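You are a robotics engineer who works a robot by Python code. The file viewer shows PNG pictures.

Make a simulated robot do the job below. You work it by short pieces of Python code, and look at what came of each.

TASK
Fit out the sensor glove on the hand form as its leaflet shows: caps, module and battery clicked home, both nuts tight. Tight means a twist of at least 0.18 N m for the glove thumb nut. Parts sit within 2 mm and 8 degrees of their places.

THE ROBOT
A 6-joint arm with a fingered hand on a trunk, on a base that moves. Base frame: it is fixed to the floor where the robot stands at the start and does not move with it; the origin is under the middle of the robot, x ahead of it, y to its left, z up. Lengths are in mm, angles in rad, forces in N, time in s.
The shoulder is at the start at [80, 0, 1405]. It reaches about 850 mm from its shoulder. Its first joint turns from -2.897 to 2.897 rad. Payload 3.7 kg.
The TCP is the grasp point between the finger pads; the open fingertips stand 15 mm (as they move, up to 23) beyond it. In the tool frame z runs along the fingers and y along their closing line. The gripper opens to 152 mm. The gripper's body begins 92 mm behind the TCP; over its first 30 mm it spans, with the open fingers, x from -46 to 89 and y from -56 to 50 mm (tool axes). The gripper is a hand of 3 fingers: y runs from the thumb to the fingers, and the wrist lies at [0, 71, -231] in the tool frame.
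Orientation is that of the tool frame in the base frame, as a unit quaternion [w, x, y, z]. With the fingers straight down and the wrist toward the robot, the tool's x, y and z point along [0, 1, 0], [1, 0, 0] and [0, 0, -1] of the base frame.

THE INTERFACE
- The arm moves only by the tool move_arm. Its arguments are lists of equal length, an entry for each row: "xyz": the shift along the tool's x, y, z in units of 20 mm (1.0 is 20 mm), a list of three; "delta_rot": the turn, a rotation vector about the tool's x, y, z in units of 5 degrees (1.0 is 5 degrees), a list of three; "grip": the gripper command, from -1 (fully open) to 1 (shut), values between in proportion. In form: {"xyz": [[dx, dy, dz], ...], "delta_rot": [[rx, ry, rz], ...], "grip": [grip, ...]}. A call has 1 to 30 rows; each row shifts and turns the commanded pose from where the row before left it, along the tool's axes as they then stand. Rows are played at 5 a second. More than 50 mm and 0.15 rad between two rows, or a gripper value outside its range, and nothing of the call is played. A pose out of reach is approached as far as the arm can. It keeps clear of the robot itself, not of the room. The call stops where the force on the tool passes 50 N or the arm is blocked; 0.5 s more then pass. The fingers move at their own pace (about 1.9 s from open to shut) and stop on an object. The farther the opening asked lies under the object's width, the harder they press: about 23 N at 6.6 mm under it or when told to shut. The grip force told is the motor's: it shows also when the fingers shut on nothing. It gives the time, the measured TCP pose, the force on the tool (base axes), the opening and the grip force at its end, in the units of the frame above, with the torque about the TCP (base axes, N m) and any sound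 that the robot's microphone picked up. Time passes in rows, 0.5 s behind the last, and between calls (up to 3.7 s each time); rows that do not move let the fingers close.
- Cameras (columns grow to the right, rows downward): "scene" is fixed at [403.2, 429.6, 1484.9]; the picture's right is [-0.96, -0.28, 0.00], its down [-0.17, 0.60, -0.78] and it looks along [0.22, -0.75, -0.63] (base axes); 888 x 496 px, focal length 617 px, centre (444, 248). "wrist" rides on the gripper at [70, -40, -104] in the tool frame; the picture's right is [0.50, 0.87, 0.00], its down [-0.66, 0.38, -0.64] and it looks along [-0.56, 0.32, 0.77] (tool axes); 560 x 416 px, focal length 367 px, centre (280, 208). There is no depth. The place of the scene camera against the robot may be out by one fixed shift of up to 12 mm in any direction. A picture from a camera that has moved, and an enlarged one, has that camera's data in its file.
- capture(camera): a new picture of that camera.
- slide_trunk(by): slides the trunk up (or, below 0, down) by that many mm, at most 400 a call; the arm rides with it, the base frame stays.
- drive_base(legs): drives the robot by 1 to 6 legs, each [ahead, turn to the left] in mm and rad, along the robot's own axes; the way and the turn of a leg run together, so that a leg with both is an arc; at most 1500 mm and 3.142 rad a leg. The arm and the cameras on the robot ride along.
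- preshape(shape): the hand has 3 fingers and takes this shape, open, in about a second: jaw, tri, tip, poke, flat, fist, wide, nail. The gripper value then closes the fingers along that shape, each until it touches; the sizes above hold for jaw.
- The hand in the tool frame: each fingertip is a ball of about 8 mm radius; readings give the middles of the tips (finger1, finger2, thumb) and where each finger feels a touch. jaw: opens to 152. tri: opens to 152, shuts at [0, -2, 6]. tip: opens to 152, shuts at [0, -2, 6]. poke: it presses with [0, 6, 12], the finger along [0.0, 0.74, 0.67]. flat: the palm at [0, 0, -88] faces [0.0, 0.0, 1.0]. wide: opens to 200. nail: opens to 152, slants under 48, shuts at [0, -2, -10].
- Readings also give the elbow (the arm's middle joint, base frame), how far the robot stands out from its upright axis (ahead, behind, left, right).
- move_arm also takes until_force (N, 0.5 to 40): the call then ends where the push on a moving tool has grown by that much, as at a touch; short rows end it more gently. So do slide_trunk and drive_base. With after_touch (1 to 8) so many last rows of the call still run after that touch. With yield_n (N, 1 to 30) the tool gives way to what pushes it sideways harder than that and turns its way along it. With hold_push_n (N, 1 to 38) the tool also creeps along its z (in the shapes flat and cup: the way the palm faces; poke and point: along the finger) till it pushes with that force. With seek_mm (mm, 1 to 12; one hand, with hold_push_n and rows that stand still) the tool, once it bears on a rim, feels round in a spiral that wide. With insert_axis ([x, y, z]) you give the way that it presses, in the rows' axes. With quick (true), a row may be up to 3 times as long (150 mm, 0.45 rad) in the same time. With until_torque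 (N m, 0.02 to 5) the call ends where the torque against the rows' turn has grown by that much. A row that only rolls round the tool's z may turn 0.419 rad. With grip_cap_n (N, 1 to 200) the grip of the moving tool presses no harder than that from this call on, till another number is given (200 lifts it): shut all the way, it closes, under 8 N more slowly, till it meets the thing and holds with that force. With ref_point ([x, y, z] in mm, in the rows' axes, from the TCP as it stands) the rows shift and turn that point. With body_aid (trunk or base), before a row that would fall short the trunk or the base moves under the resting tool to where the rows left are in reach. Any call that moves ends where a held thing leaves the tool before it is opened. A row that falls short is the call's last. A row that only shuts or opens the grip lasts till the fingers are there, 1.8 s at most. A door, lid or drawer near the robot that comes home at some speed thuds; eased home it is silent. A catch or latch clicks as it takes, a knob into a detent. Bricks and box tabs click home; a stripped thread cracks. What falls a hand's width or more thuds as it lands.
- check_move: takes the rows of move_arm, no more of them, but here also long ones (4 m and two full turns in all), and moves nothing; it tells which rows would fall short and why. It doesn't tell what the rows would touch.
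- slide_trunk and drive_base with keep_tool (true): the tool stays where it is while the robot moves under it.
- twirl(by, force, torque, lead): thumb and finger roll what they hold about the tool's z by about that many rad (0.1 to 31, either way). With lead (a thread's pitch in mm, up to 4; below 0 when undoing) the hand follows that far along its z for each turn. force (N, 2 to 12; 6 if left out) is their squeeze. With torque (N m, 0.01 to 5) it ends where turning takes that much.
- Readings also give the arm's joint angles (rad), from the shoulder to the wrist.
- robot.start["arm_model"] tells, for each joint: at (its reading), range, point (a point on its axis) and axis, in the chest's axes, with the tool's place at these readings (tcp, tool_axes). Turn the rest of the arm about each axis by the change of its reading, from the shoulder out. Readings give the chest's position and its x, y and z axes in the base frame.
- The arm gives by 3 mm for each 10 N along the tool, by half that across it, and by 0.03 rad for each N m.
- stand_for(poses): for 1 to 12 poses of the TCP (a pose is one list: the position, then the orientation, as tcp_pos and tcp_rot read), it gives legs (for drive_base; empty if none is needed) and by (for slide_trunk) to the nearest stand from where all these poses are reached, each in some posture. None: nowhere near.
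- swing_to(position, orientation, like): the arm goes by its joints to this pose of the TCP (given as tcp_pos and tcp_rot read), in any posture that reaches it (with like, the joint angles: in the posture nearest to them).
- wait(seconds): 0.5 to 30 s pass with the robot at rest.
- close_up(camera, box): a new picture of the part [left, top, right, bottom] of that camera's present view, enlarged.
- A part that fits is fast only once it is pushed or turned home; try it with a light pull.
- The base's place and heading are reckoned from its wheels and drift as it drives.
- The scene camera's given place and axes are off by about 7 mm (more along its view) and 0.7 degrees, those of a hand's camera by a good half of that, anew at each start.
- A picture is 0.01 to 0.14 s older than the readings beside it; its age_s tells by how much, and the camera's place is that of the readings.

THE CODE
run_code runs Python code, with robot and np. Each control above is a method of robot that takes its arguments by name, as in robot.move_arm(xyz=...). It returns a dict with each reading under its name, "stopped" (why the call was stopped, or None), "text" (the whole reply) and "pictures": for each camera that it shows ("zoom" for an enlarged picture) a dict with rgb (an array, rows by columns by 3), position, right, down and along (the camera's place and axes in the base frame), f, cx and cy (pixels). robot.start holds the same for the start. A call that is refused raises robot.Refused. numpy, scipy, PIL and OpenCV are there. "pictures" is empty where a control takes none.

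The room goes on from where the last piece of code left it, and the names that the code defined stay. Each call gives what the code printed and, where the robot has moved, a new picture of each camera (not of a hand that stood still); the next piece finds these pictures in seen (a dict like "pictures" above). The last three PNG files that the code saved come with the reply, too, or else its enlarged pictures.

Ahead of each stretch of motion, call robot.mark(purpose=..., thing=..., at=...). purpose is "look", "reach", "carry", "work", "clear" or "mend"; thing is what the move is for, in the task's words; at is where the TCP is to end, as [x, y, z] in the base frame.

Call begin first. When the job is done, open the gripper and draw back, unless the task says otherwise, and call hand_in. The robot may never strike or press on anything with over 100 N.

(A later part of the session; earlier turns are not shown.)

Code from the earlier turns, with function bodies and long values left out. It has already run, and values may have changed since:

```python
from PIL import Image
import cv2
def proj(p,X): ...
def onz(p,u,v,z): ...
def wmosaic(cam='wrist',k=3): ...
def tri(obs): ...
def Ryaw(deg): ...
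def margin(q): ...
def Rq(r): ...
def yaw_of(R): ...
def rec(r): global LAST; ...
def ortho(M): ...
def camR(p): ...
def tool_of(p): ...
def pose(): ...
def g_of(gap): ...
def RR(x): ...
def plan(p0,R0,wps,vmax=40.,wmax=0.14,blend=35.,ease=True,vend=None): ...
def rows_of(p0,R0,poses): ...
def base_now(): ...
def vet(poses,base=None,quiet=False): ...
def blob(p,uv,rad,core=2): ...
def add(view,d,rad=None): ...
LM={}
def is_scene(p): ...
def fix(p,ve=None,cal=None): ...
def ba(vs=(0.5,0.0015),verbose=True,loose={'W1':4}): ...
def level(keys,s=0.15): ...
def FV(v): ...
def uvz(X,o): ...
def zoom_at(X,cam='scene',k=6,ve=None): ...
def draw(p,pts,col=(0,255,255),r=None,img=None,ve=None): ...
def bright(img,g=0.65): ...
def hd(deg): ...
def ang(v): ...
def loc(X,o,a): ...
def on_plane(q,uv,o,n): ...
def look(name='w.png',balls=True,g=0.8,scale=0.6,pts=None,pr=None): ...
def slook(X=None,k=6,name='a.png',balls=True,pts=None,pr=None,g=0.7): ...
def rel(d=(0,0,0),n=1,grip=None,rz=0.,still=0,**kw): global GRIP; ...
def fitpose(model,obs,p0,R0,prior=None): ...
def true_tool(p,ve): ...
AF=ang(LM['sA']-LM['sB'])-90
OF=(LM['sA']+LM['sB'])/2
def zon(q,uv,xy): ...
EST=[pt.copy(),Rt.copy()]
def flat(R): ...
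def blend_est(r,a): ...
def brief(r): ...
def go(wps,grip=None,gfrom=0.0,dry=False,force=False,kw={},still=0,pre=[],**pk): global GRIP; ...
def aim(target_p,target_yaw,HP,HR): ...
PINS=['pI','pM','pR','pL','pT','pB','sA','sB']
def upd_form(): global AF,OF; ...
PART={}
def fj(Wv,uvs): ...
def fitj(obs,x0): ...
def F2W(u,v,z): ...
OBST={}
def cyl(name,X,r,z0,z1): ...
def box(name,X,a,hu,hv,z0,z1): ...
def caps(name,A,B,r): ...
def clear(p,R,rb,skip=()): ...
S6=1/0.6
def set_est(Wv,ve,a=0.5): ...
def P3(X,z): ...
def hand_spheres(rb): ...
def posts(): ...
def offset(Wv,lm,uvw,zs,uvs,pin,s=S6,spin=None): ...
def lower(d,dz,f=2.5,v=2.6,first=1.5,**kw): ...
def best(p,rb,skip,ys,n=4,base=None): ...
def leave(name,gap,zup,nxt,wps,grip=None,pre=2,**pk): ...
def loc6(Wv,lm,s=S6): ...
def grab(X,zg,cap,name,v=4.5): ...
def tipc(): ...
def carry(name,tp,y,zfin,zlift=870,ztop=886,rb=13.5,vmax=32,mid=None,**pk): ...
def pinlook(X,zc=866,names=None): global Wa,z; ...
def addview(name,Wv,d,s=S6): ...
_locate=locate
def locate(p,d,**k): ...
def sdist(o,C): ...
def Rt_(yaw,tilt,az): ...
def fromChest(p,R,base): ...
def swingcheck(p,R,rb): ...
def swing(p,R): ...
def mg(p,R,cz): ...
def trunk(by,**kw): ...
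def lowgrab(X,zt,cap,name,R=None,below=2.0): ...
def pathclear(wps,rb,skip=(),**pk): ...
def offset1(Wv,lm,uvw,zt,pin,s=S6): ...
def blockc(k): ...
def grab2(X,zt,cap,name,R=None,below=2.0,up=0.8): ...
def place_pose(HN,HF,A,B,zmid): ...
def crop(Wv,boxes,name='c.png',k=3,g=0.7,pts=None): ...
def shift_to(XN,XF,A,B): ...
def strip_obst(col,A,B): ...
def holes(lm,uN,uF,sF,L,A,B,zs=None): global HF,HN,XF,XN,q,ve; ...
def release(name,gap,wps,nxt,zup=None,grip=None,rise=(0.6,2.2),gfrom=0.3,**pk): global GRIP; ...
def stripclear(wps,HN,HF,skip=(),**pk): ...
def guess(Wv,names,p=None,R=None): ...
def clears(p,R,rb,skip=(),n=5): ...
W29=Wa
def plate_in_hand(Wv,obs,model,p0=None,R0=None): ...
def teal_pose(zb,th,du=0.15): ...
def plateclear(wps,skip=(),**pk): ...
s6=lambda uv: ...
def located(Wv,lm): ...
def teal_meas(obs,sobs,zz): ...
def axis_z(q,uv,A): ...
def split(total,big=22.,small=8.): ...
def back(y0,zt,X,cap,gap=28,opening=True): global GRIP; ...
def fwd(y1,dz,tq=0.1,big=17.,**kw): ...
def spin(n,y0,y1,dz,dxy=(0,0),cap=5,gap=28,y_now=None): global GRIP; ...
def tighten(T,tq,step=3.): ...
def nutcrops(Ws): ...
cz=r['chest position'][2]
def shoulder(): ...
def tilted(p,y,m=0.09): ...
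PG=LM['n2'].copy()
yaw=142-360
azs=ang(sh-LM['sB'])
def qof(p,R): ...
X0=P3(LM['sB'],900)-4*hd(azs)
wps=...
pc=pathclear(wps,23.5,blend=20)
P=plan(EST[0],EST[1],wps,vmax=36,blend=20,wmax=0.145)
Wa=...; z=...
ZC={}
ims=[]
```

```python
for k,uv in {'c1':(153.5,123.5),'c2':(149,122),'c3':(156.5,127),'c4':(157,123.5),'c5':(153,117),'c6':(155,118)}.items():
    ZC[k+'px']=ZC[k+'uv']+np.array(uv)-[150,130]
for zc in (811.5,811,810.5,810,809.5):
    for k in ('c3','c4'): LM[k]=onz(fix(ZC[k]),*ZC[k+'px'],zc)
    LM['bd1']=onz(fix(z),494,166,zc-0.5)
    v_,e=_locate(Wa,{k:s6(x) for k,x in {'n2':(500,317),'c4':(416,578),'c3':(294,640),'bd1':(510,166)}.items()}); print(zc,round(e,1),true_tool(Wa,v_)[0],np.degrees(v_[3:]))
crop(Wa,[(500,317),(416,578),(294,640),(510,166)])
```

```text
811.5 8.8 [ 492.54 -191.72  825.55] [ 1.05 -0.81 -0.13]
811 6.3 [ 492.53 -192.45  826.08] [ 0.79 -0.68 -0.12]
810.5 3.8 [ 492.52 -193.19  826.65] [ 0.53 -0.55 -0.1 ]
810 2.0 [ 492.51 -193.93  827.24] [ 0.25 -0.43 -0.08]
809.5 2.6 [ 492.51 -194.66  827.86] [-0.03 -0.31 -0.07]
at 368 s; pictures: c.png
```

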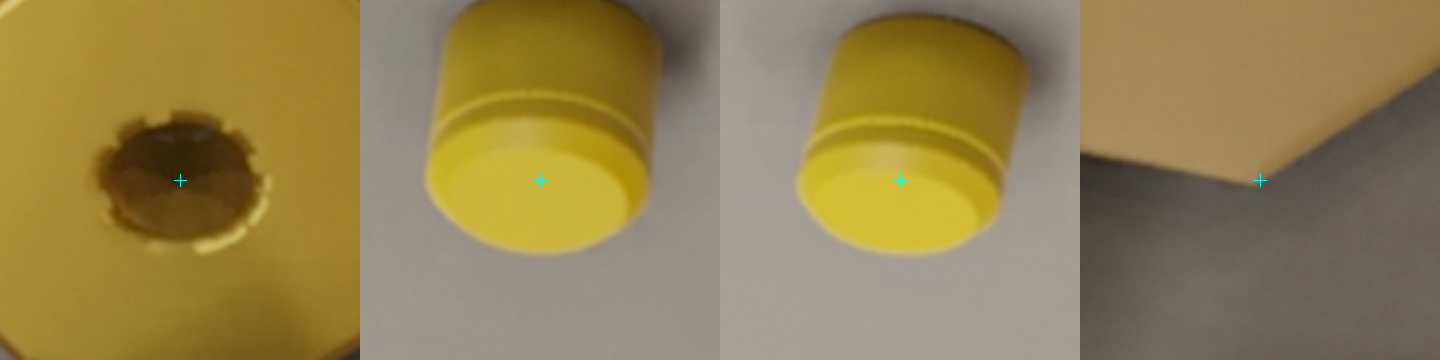

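```python
for zc in (811.5,811,810.5,810):
    for k in ('c3','c4'): LM[k]=onz(fix(ZC[k]),*ZC[k+'px'],zc)
    for zb_ in (810.7,810):
        LM['bd1']=onz(fix(z),494,166,zb_)
        v_,e=_locate(Wa,{k:s6(x) for k,x in {'n2':(500,317.4),'c4':(415.6,582),'c3':(294.4,646.2),'bd1':(509,167)}.items()}); print(zc,zb_,round(e,1),true_tool(Wa,v_)[0],np.degrees(v_[3:]))
q29=located(W29,{'tB':(502,270),'tA':(688,365),'t4':(422,324),'t3':(509,363),'t2':(588,399),'t1':(660,432),'bc1':(426,69)})
crop(W29,[(782,115),(90,232)])
print(tri([(q29,s6((782,115))),(fix(ZC['c1']),ZC['c1px'])]))
```

```text
811.5 810.7 6.2 [ 492.51 -192.19  825.63] [ 0.57 -0.41 -0.24]
811.5 810 3.6 [ 492.42 -193.45  826.91] [ 0.41 -0.26 -0.09]
811 810.7 5.6 [ 492.57 -192.01  825.26] [ 0.42 -0.39 -0.33]
811 810 3.0 [ 492.48 -193.28  826.55] [ 0.26 -0.24 -0.19]
810.5 810.7 4.9 [ 492.64 -191.84  824.89] [ 0.28 -0.37 -0.43]
810.5 810 2.4 [ 492.54 -193.11  826.2 ] [ 0.11 -0.22 -0.28]
810 810.7 4.3 [ 492.7  -191.67  824.53] [ 0.13 -0.35 -0.52]
810 810 1.9 [ 492.6  -192.94  825.85] [-0.04 -0.2  -0.37]
(array([ 729.97, -165.68,  810.17]), [np.float64(0.07507269905656111), np.float64(0.07507269905639623)])
at 368 s; pictures: c.png
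```

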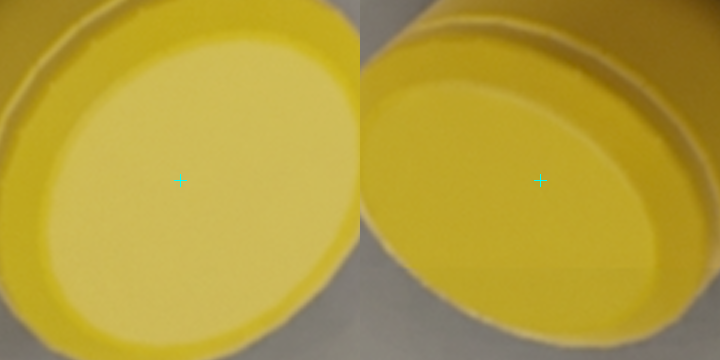

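```python
print(tri([(q29,s6((787,117.4))),(fix(ZC['c1']),ZC['c1px'])])); print(tri([(q29,s6((82.6,238.4))),(fix(ZC['c5']),ZC['c5px'])]))
for k in ('c1','c2','c3','c4','c5','c6'):
    LM[k]=onz(fix(ZC[k]),*ZC[k+'px'],810.8); PART[k]=LM[k].copy(); cyl(k,LM[k],7.6,800,810.8)
LM['bd1']=onz(fix(z),494,166,809.7)
ve=loc6(Wa,{'n2':(500,317.4),'c4':(415.6,582),'c3':(294.4,646.2),'bd1':(509,167)})
ok=grab2(LM['n2'],815.5,8,'second thumb nut',R=Ryaw(142),below=2.2,up=0.7)
print(ok)
Wa=look(pts=[LM[k] for k in ['n2','c3','c4','bd1']]); z=slook(X=P3(PG,812),pts=[LM['n2']],balls=False)
```

```text
(array([ 729.8 , -164.97,  810.99]), [np.float64(0.12311548157108347), np.float64(0.12311548157139715)])
(array([ 782.92, -301.89,  811.7 ]), [np.float64(0.3027598239121621), np.float64(0.3027598239122952)])
locate worst px 1.7
tool [ 492.46 -193.75  826.97] yaw 141.86 [-0.12 -0.35] | est was [-0.69  0.06  2.12] 141.99 [-0.11 -0.2 ]
t 370.2 p [491.3, -192.4, 817.5] yaw 142.1 F [0.2, 0.0, -0.4] M [-0.03, 0.01, 0.04] gap 30.7 ff 0.0 tips [[20.2, 12.4, 6.7], [-19.7, 11.8, 5.8], [-0.3, -23.7, 5.7]]
   > a touch in row 6; it went on from row 7
z 817.1913606137273 None
t 371.5 p [491.4, -192.5, 817.5] yaw 142.1 F [0.0, 0.3, 0.5] M [-0.01, 0.0, -0.03] gap 20.5 ff 5.0 tips [[14.5, 8.9, 5.7], [-14.4, 8.5, 5.6], [0.3, -18.6, 5.4]]
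   > mean force: [-0.03, -0.08, 0.24]
   > touch: [[11.1, 3.5, 6.3], [-11.2, 5.5, 6.3], [-0.1, -13.0, 5.5]]
True
at 372 s; pictures: scene, wrist, w.png, a.png
```

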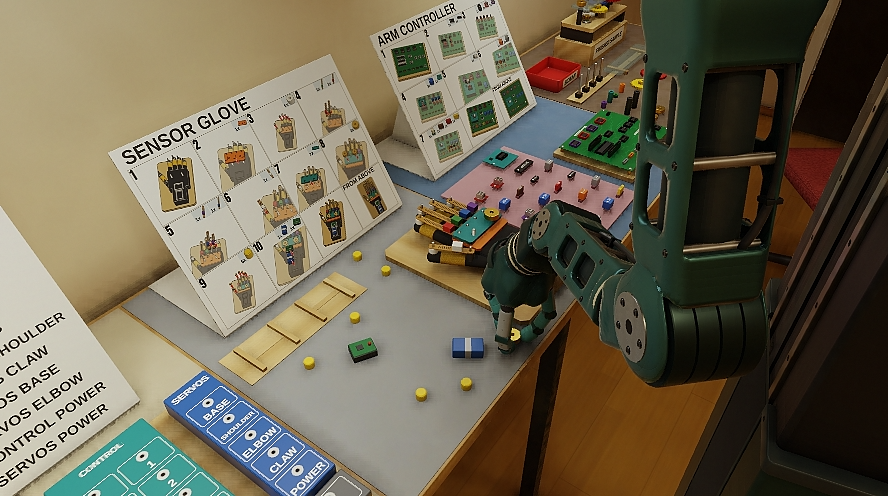

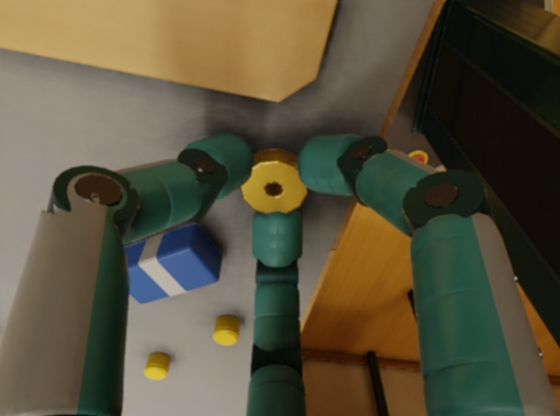

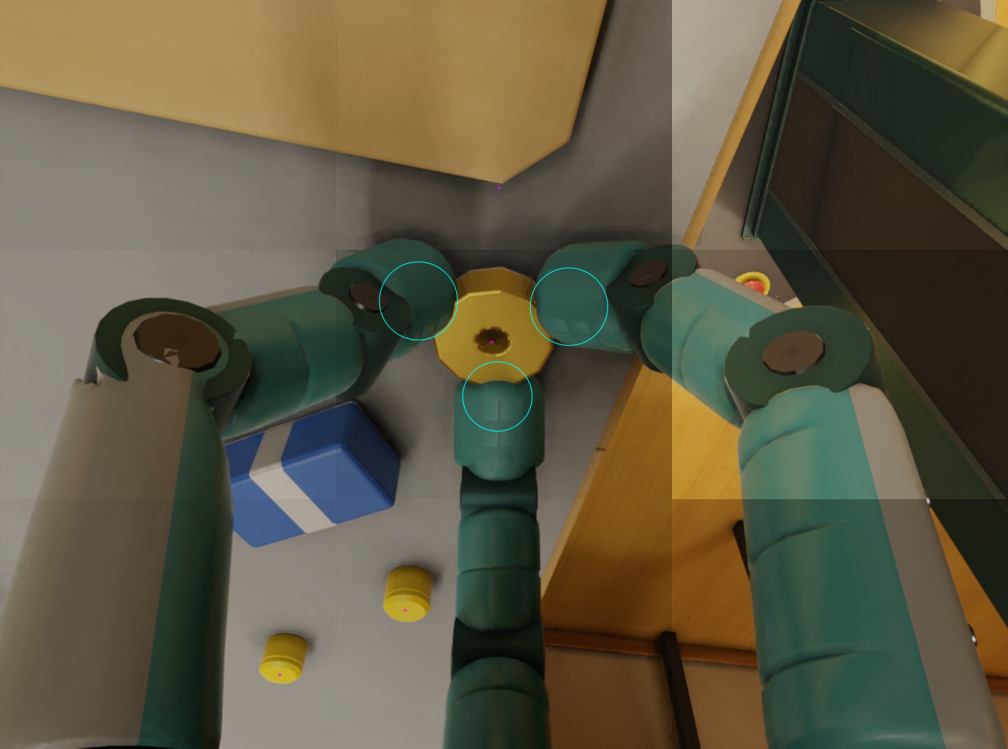

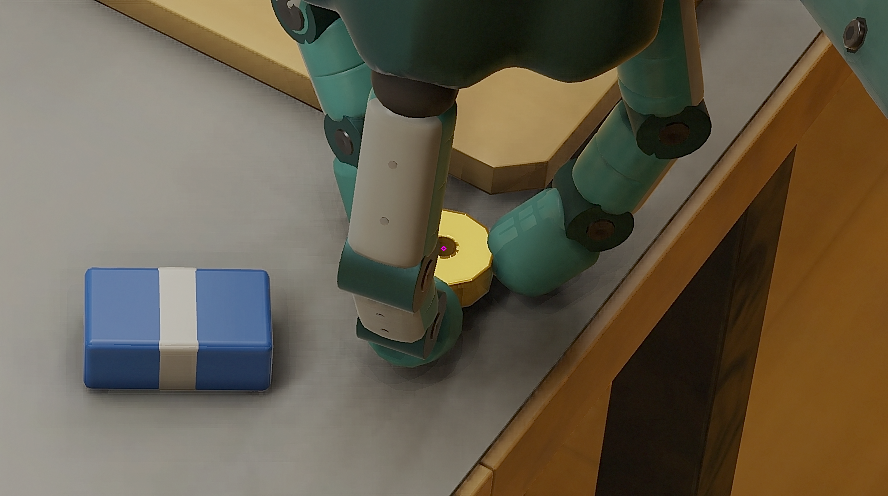

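```python
t,Rm=tool_of(Wa); HNUT=Rm.T@(on_plane(fix(Wa),s6((492,341)),t+5.3*Rm[:,2],Rm[:,2])-t); print(HNUT)
OBST.pop('n2',None); y=224; EST[0][2]=817.0
tp=P3(LM['sA'],893.5)-P3(Ryaw(y)@HNUT,0)
wps=[(P3(EST[0],845),EST[1]),((520,-238,893),170),((570,-312,905),212),(P3(tp,902),y),(tp,y)]
pc=pathclear(wps,18.5,blend=22); print(pc)
robot.mark(purpose='carry',thing='second thumb nut',at=[float(LM['sA'][0]),float(LM['sA'][1]),886.])
if pc[0]>4:
    r=go(wps,vmax=30,blend=22)
    pinlook(OF,zc=875,names=PINS+['q1','q2','q3','q4','K1','K2'])
```

```text
[-0.95 -0.59  5.3 ]
(12.5, 'sA', 111)
rows 14 min margin 0.20 at 12 max jump 0.15 q_end [ 1.04  0.32  0.    1.23  0.66 -1.78  1.28]
t 374.8 p [587.9, -347.3, 893.8] yaw -136.2 F [0.2, -0.3, -0.8] M [0.01, 0.02, -0.01] gap 21.2 ff 5.5 tips [[15.5, 8.4, 5.6], [-15.6, 8.9, 6.2], [0.3, -18.6, 5.4]]
   > touch: [[10.9, 5.1, 6.6], [-10.3, 5.7, 6.3], [0.2, -12.9, 6.2]]
   read-est [-2.99 -0.07  0.78] [-0.23  0.24 -0.18]
at 375 s; pictures: scene, wrist, w.png, a.png
```

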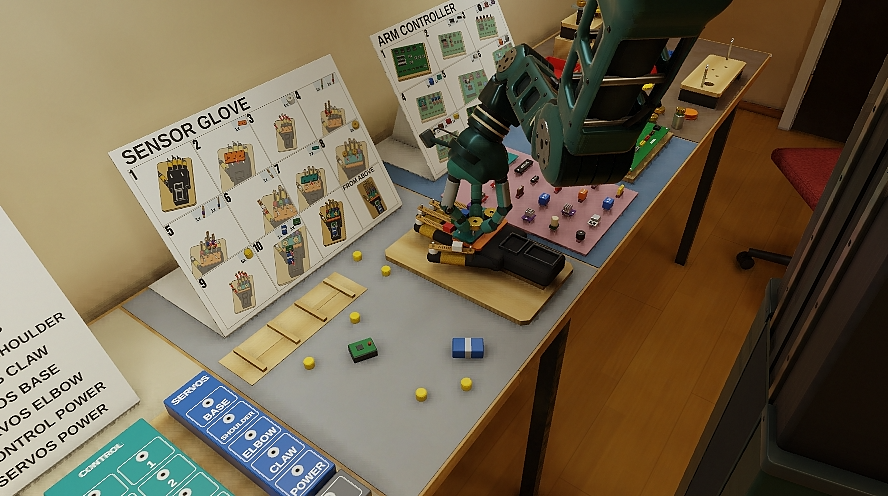

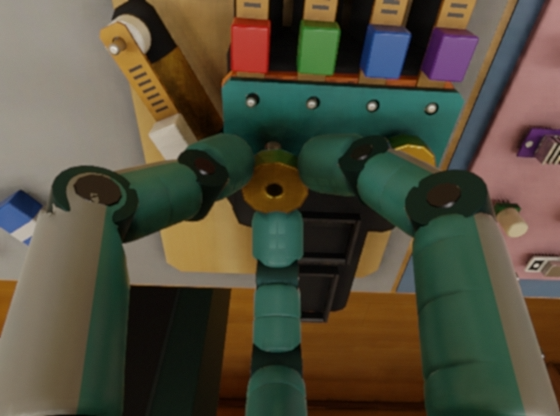

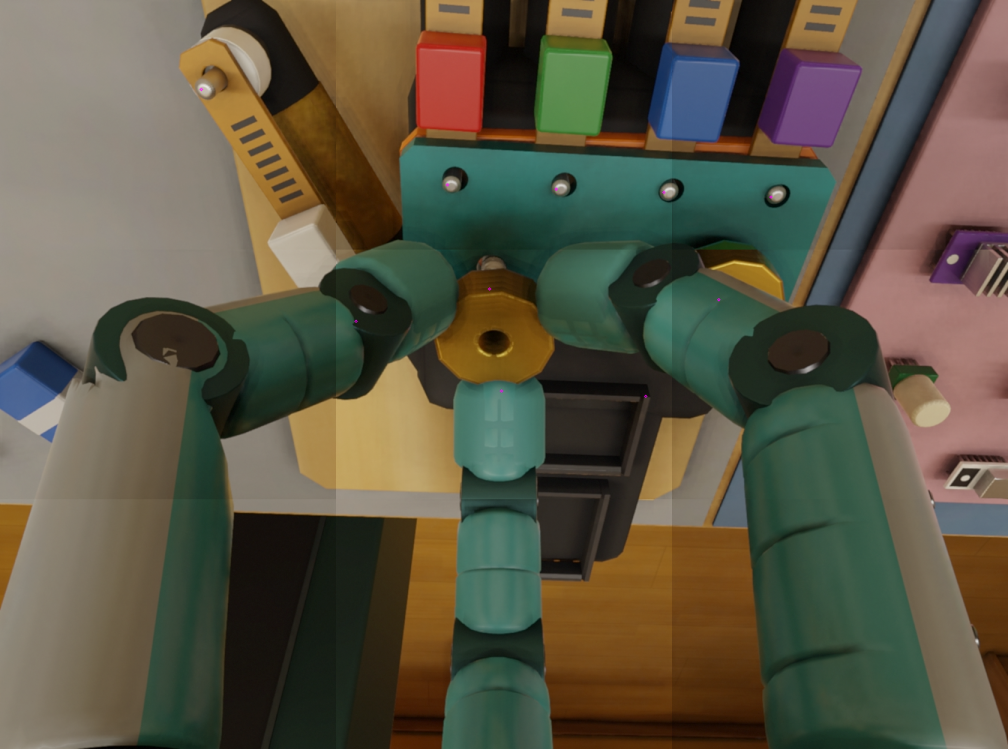

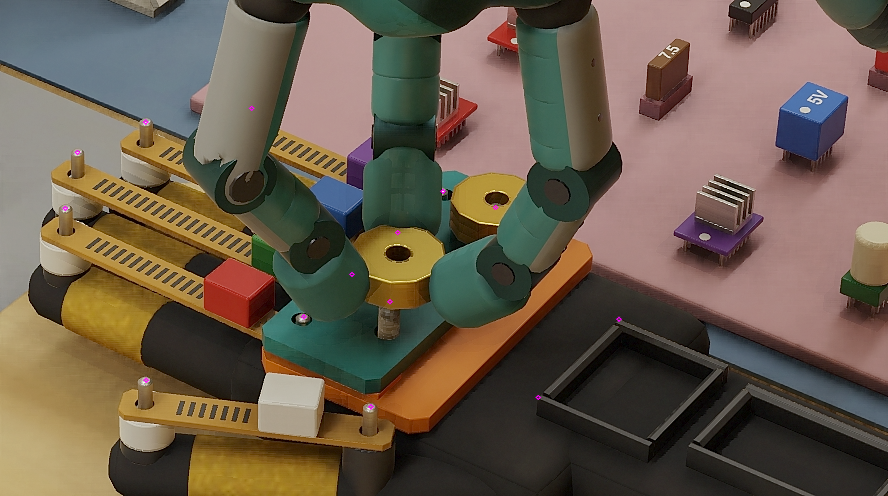

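```python
W33=Wa
crop(Wa,[(204,89),(451,185),(561,188),(669,192),(777,195),(647,396),(629,474),(494,343),(609,494),(588,581),(489,262)])
z2=slook(X=P3(LM['sA'],882),k=14,name='b.png',balls=False,pts=[LM['sA'],LM['q1']])
```

```text
at 375 s; pictures: c.png, b.png
```

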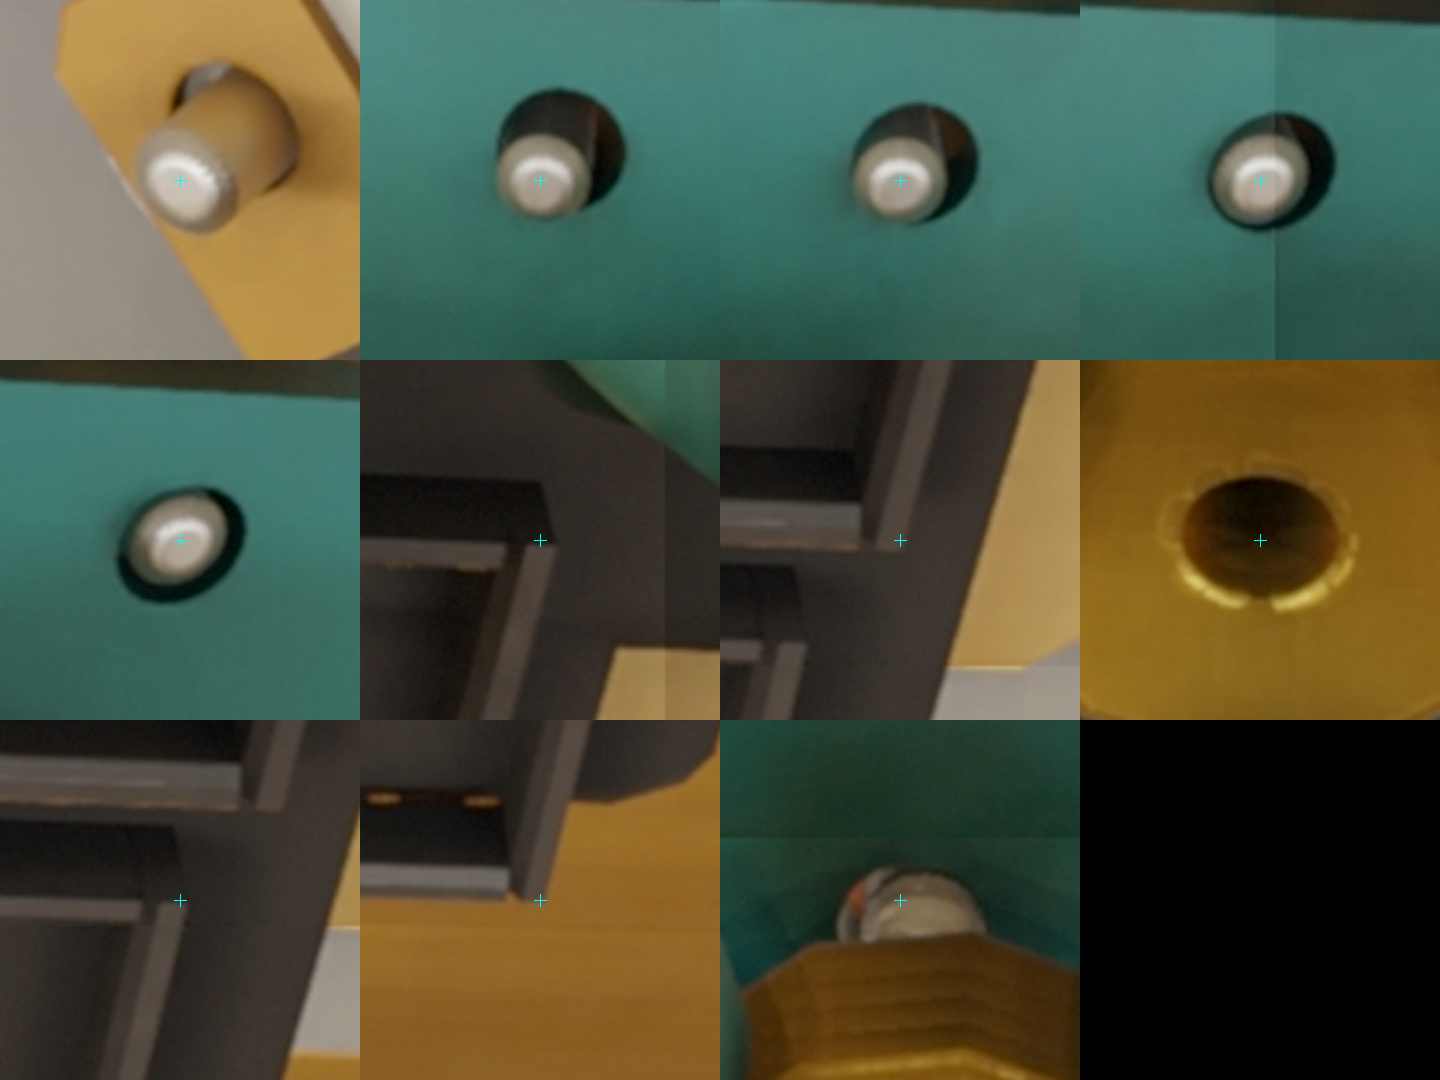

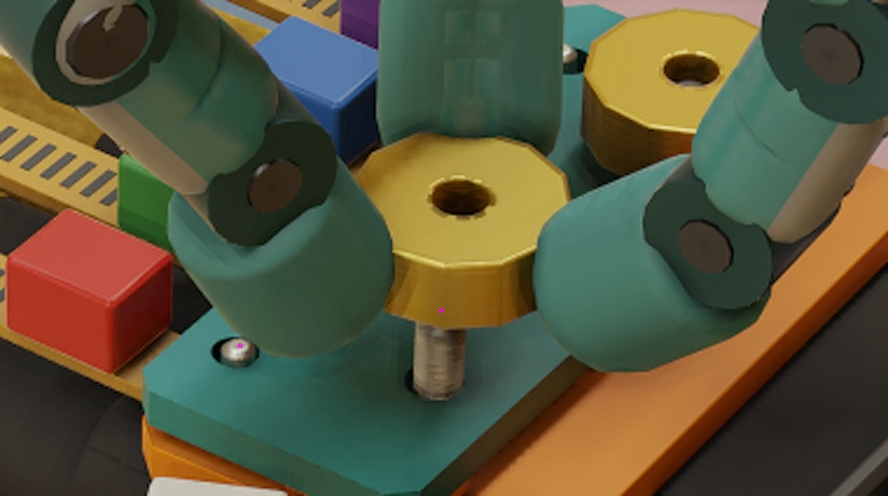

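```python
lm={'pT':(204.2,89.8),'q1':(451.4,185.2),'q2':(560.6,188.6),'q3':(668.6,192.6),'q4':(776.4,195.6),'K1':(650,397.2),'K4':(629,476.2)}
ve=loc6(Wa,lm); pt,Rt=true_tool(Wa,ve); q=fix(Wa,ve)
print({k:(proj(q,LM[k])/S6-v).round(1).tolist() for k,v in lm.items()})
X,e=tri([(q,s6((494.2,342.8))),(fix(z2),(461.5+1.5,197))]); HNUT=Rt.T@(X-pt); print(X,e,HNUT,'to stud',LM['sA']-X)
print('J1',loc(onz(q,*s6((610.4,494.6)),857.3),OF,AF),'J4',loc(onz(q,*s6((589,581.4)),857.3),OF,AF))
d=(LM['sA']-X)[:2]; dz=X[2]-12-872.9-1.2
if np.linalg.norm(d)<4:
    r=go([(EST[0]+P3(0.8*d,-dz),EST[1])],vmax=3,ease=False,kw=dict(until_force=2.5))
    Wa=wmosaic(); names=['pT','q1','q2','q3','q4','K1','K4']
    g=guess(Wa,names); print(g)
    crop(Wa,list(g.values())+[(494,343)])
    z2=slook(X=P3(LM['sA'],882),k=14,name='b.png',balls=False,pts=[LM['sA'],LM['q1']])
```

```text
locate worst px 1.4
tool [ 588.64 -346.03  894.11] yaw -136.30 [-0.22 -0.31] | est was [ 1.44 -1.11 -0.3 ] -136.07 [-0.1  -0.09]
{'pT': [-0.0, -0.2], 'q1': [-0.1, -0.2], 'q2': [-0.0, 0.4], 'q3': [0.0, -0.6], 'q4': [-0.2, 0.8], 'K1': [-0.3, -0.4], 'K4': [0.7, 0.0]}
[ 588.87 -345.54  890.15] [np.float64(0.09422149399019217), np.float64(0.09422149399008933)] [-0.2  -0.53  3.96] to stud [  2.18  -0.48 -17.22]
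J1 [-89.4  -16.53 857.3 ] J4 [-141.24  -16.45  857.3 ]
rows 2 min margin 0.23 at 0 max jump 0.01 q_end [ 1.04  0.32  0.    1.22  0.66 -1.77  1.28]
t 375.7 p [589.9, -347.4, 890.6] yaw -136.3 F [-0.2, 0.1, 0.5] M [0.01, 0.01, -0.02] gap 21.0 ff 6.0 tips [[15.5, 8.4, 5.6], [-15.6, 8.9, 6.2], [0.3, -18.6, 5.4]]
   > touch: [[10.2, 5.0, 6.2], [-11.2, 4.8, 6.2], [0.6, -13.1, 7.0]]
   read-est [ 0.47 -0.98  0.  ] [ 0.06 -0.05 -0.09]
{'pT': (201, 105), 'q1': (451, 201), 'q2': (562, 205), 'q3': (672, 209), 'q4': (781, 213), 'K1': (651, 411), 'K4': (631, 490)}
at 376 s; pictures: scene, wrist, c.png, b.png
```

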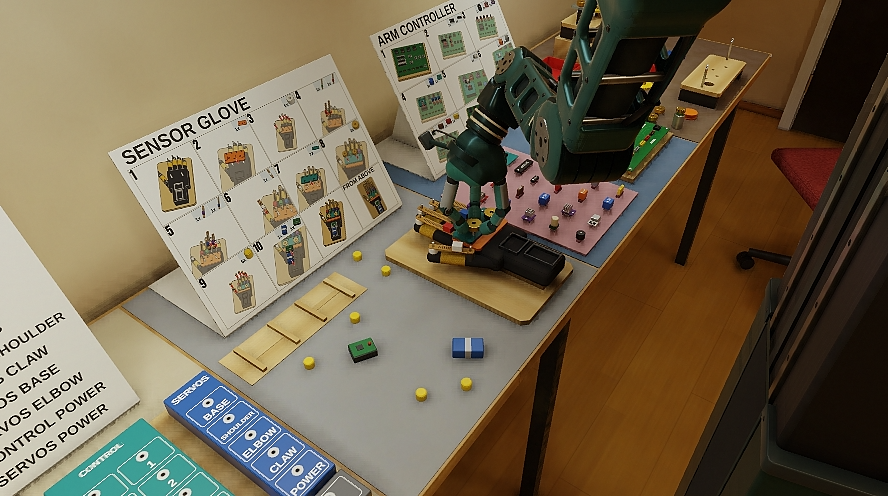

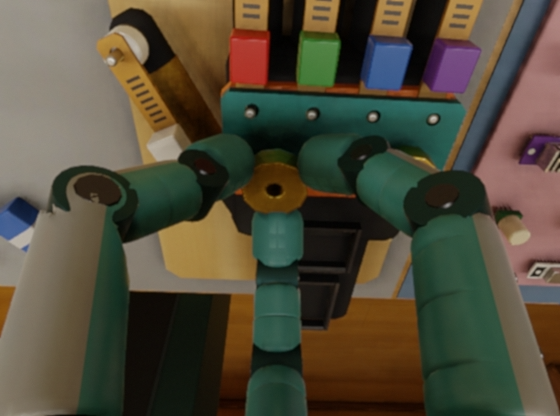

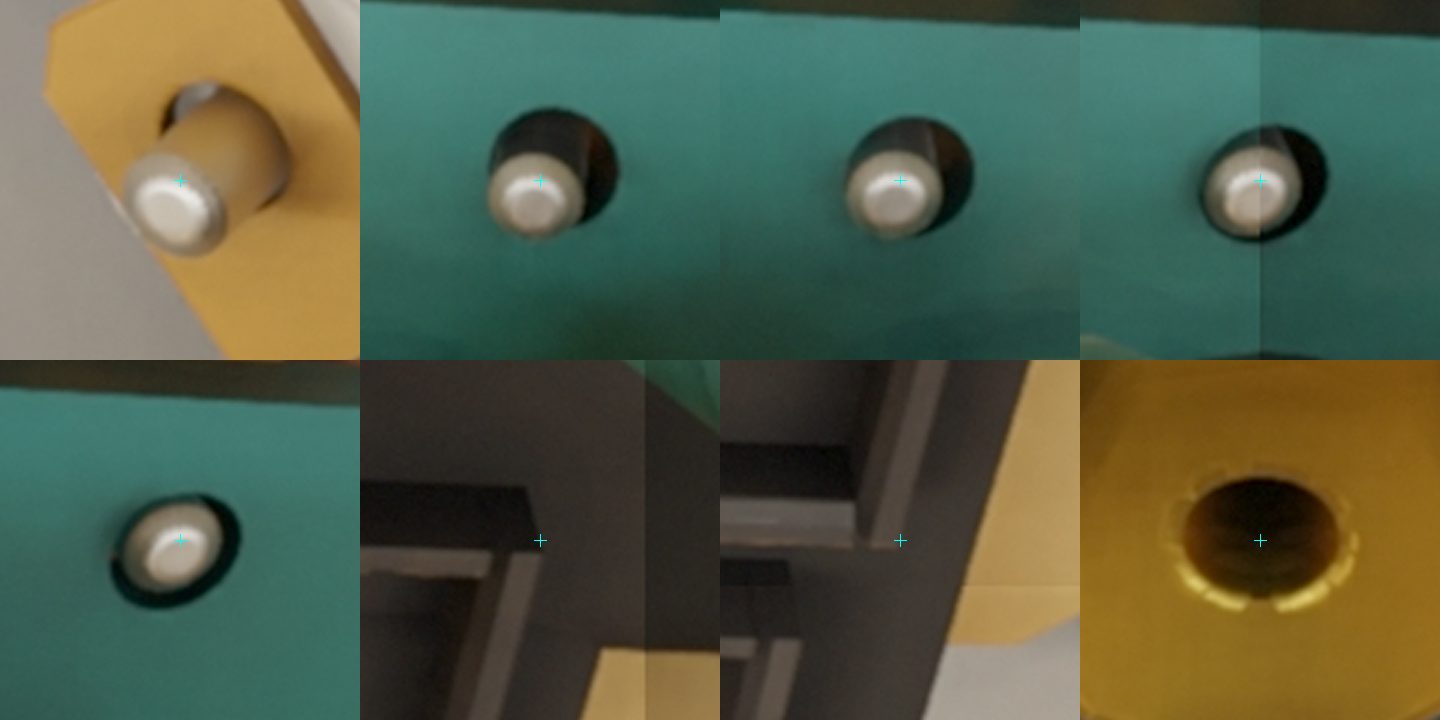

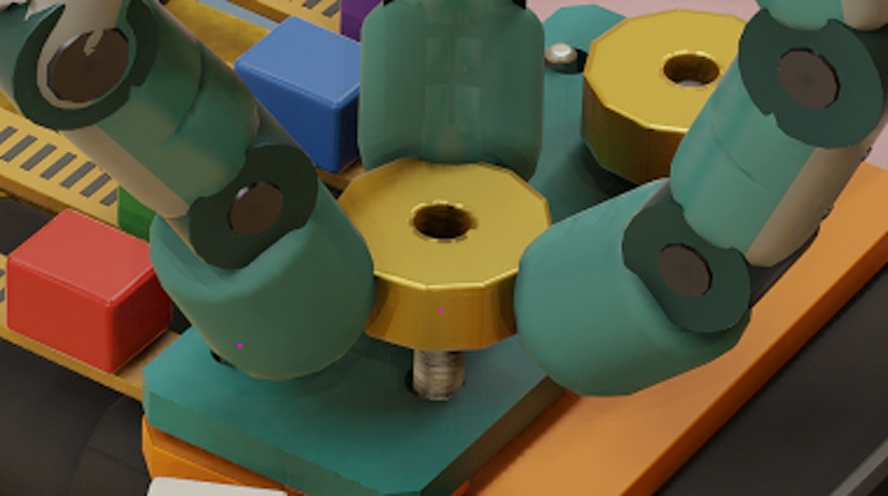

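```python
lm={'pT':(199.2,110.2),'q1':(450.2,205.4),'q2':(560.8,208.8),'q3':(670.6,212.2),'q4':(780,215),'K1':(651,413.4),'K4':(630.6,491.8)}
ve=loc6(Wa,lm); pt,Rt=true_tool(Wa,ve); q=fix(Wa,ve)
X,e=tri([(q,s6((494.2,342.8))),(fix(z2),(443+1.5,220))]); HNUT=Rt.T@(X-pt); print(X,e,HNUT,'to stud',LM['sA']-X)
d=(LM['sA']-X)[:2]
if np.linalg.norm(d)<1.5:
    p=EST[0]+P3(0.85*d,0); R1=EST[1]; dz=X[2]-880.0+0.6
    r=go([(p-[0,0,0.3],R1),(p-[0,0,dz],R1)],vmax=1.2,ease=False,blend=0.2,kw=dict(until_force=2.5))
    Wa=look(balls=False); z2=slook(X=P3(LM['sA'],882),k=14,name='b.png',balls=False,pts=[LM['sA']])
```

```text
locate worst px 1.7
tool [ 590.98 -346.84  889.52] yaw -136.36 [-0.25 -0.23] | est was [-0.54  0.32  0.55] -136.20 [-0.15 -0.2 ]
[ 591.21 -346.41  885.69] [np.float64(0.0021507274499197094), np.float64(0.002150727449812719)] [-0.15 -0.49  3.83] to stud [ -0.16   0.39 -12.76]
rows 6 min margin 0.25 at 0 max jump 0.01 q_end [ 1.04  0.32  0.    1.19  0.66 -1.74  1.26]
t 377.6 p [590.3, -347.4, 884.0] yaw -136.3 F [-1.4, 2.1, -1.9] M [0.03, 0.01, 0.01] gap 20.2 ff 7.5 tips [[15.3, 8.8, 6.2], [-15.8, 9.0, 7.4], [0.3, -18.6, 5.4]]
   > touch: [[11.3, 3.8, 5.5], [-11.3, 5.1, 6.9], [-0.7, -12.6, 6.4]]
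   > stopped in row 6: the force on the tool changed by as much as was asked; the commanded pose now lies on the row's line, as far along as the tool got
   read-est [-0.21 -1.03  0.  ] [0.1  0.08 0.  ]
at 378 s; pictures: scene, wrist, w.png, b.png
```

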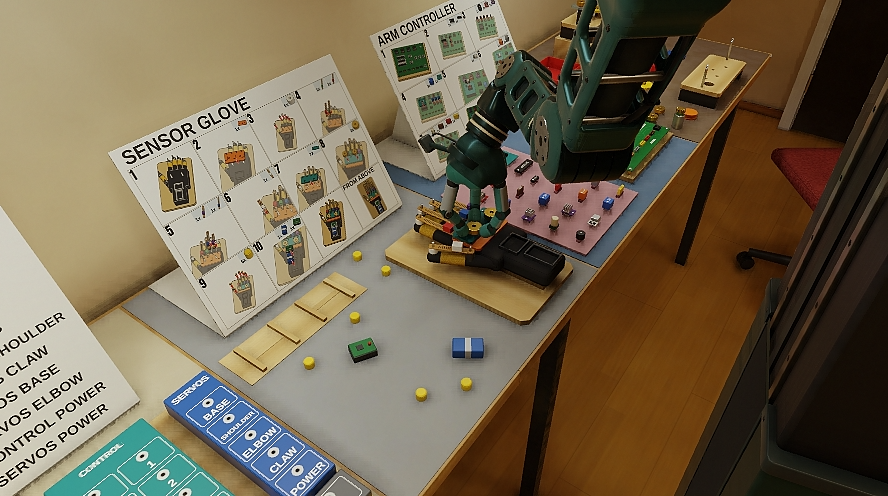

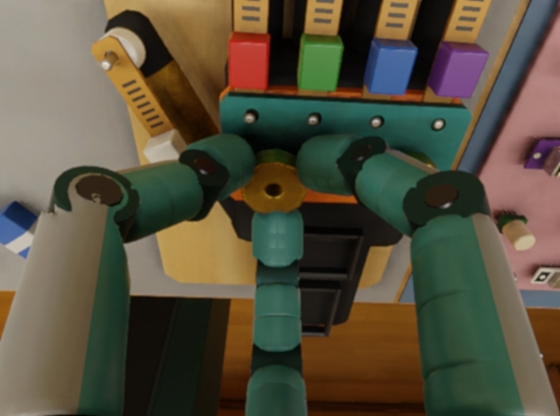

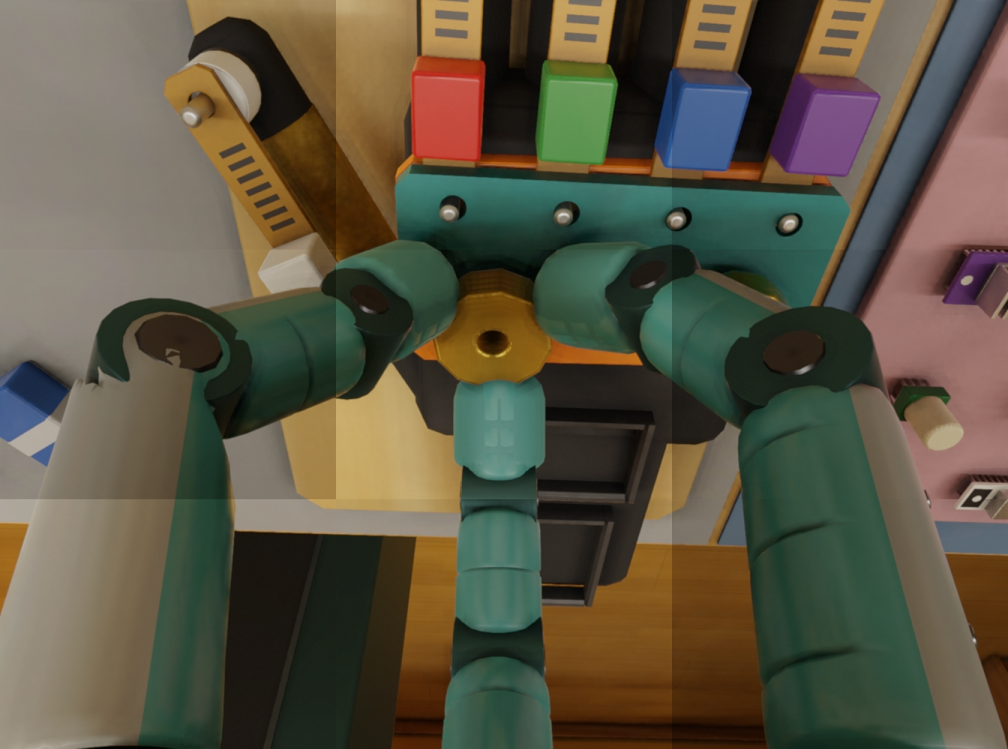

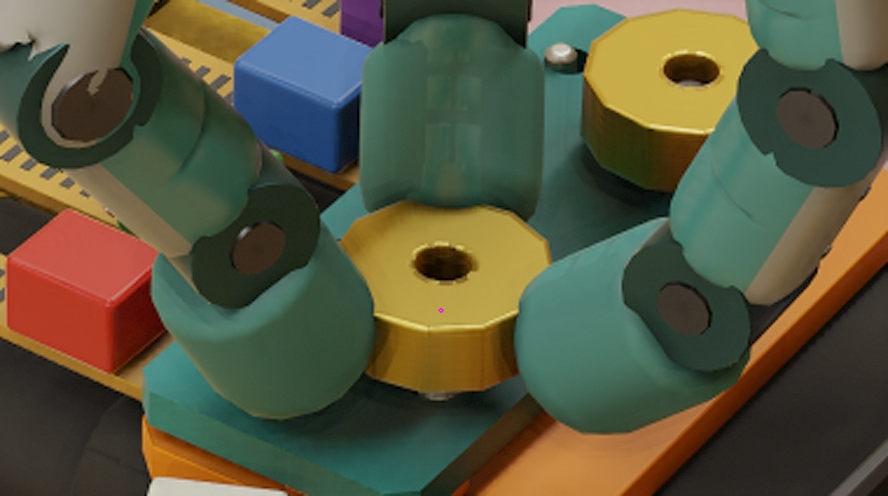

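```python
robot.mark(purpose='work',thing='second thumb nut',at=[float(LM['sA'][0]),float(LM['sA'][1]),880.6])
print(axis_z(fix(z2),(444.5,263),LM['sA']),[mg(P3(LM['sA'],884),yy,cz) for yy in (262,133)])
EST[1]=Ryaw(223.7); EST[0][2]=883.9
_yaw_of=yaw_of
r=fwd(133,0.1,tq=0.12,big=17.,grip_cap_n=6)
if not r['stopped']:
    r=spin(2,260,133,0.22,dxy=(0.2,0.3),gap=26.5)
Wa=look(balls=False); z2=slook(X=P3(LM['sA'],882),k=14,name='b.png',balls=False,pts=[LM['sA']])
```

```text
(np.float64(879.8110339148845), np.float64(0.14281705977627263)) [0.02, 0.1]
t 379.5 p [590.0, -346.3, 884.5] yaw 133.3 F [-4.3, 3.8, 0.7] M [0.03, 0.04, 0.0] gap 20.8 ff 6.1 tips [[15.7, 9.4, 6.5], [-16.2, 8.8, 6.5], [0.7, -18.0, 5.9]]
   > touch: [[11.6, 5.4, 6.2], [-12.1, 5.4, 5.8], [0.2, -12.2, 6.3]]
t 388.8 p [591.4, -347.6, 884.4] yaw 133.1 F [-3.1, 0.0, 0.1] M [0.0, 0.0, 0.03] gap 20.2 ff 4.8 tips [[15.7, 9.4, 6.5], [-16.5, 9.9, 5.9], [0.2, -17.2, 6.1]]
   > touch: [[10.2, 5.1, 5.6], [-12.9, 5.5, 5.8], [0.7, -11.0, 6.4]]
at 389 s; pictures: scene, wrist, w.png, b.png
```

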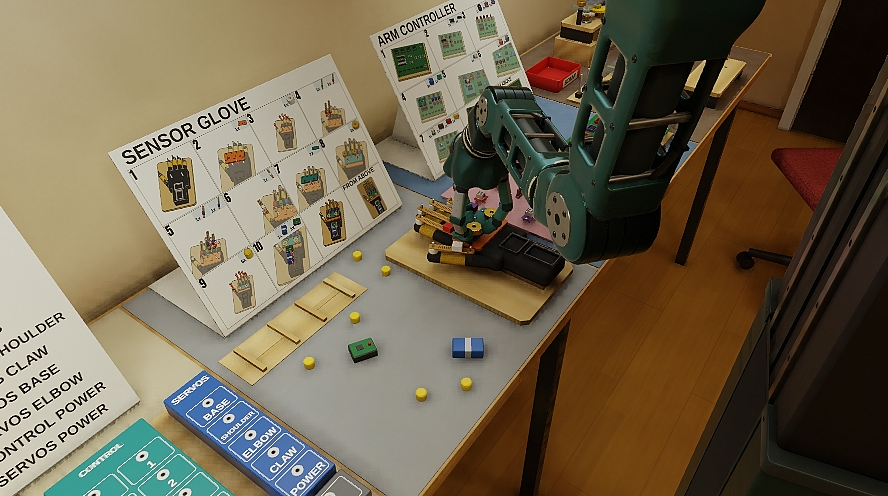

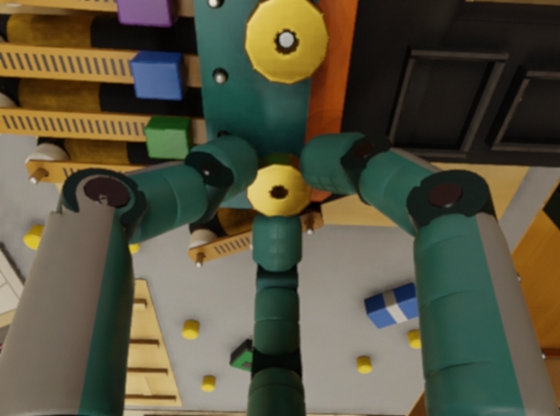

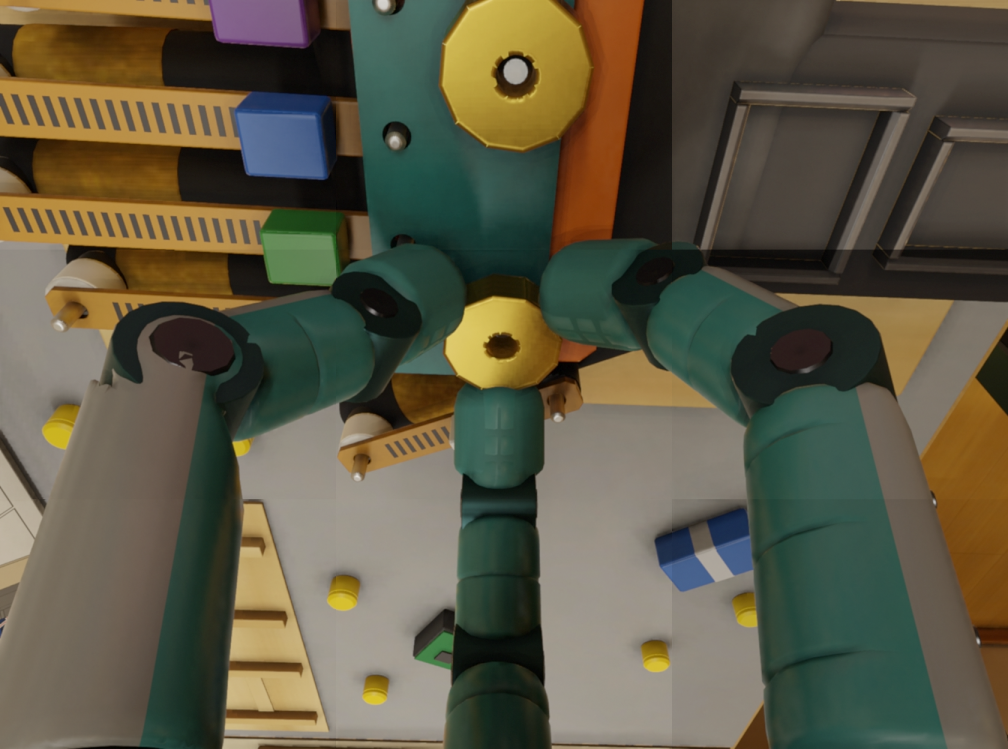

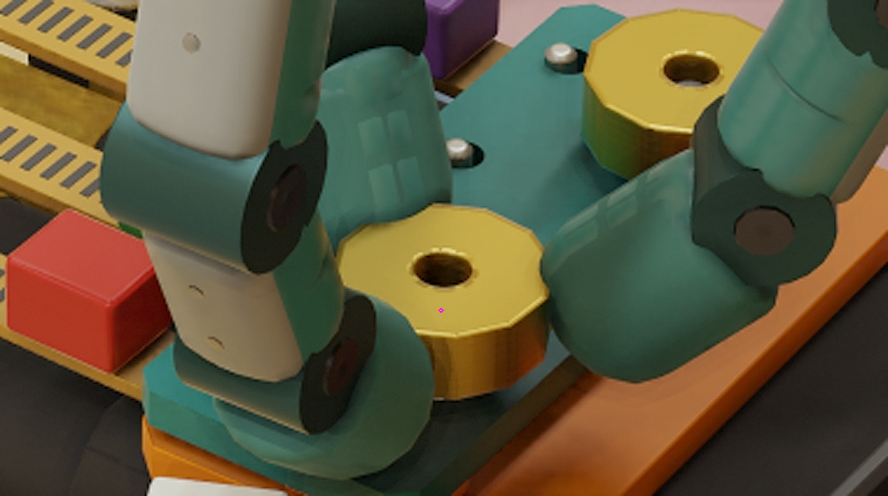

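```python
ve=loc6(Wa,{'sB':(516,70),'pI':(58,326),'pT':(358,476),'pB':(558,418),'K1':(739,89),'K4':(915,96),'q3':(394,141)})
print(axis_z(fix(z2),(444.5,269.5),LM['sA']))
dz=(EST[0][2]-881.2)/8; print(dz)
for i in range(4):
    r=spin(2,260,133,dz,dxy=(-0.4,0) if i==0 else (0,0),gap=26.5)
    if r['stopped'] or r['finger_force']<3 or np.linalg.norm(r['force'])>10 or abs(r['moment'][2])>0.1: break
Wa=look(balls=False); z2=slook(X=P3(LM['sA'],882),k=14,name='b.png',balls=False,pts=[LM['sA']])
```

```text
locate worst px 4.5
tool [ 591.62 -347.49  884.2 ] yaw 132.94 [-0.19 -0.38] | est was [-0.6   1.18 -0.84] 133.00 [0. 0.]
(np.float64(878.8724982032952), np.float64(0.17492337730583338))
0.3753649118399949
t 397.8 p [589.8, -348.7, 882.8] yaw 133.1 F [-2.2, 0.5, -0.6] M [0.04, -0.01, 0.03] gap 17.6 ff 5.1 tips [[14.5, 8.5, 6.4], [-17.8, 9.9, 7.0], [-0.8, -16.6, 6.7]]
   > touch: [[9.5, 7.0, 6.1], [-11.9, 7.2, 6.5], [-2.5, -11.1, 6.0]]
t 406.4 p [590.8, -346.3, 882.3] yaw 132.9 F [0.1, 0.3, 0.7] M [0.06, 0.0, -0.02] gap 18.1 ff 3.4 tips [[16.1, 9.8, 5.7], [-17.8, 9.9, 7.0], [-0.6, -18.2, 7.3]]
   > touch: [[11.0, 6.3, 6.4], [-11.8, 7.6, 7.5], [1.3, -12.1, 6.5]]
t 414.8 p [589.1, -345.2, 879.9] yaw 132.8 F [-5.6, 1.3, 1.3] M [0.0, 0.03, 0.04] gap 23.3 ff 5.0 tips [[15.4, 9.1, 5.4], [-15.2, 9.1, 5.6], [0.0, -20.3, 5.1]]
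   > touch: [[9.5, 3.7, 5.7], [-12.2, 4.6, 6.3], [-0.1, -12.4, 4.4]]
t 422.1 p [589.7, -347.6, 880.9] yaw 132.8 F [-4.4, 2.6, 0.1] M [0.05, 0.03, 0.06] gap 22.3 ff 5.2 tips [[15.1, 7.6, 5.6], [-15.2, 9.1, 5.6], [0.0, -19.6, 5.4]]
   > touch: [[9.7, 4.8, 5.5], [-11.5, 4.8, 6.4], [0.8, -13.3, 6.4]]
at 422 s; pictures: scene, wrist, w.png, b.png
```

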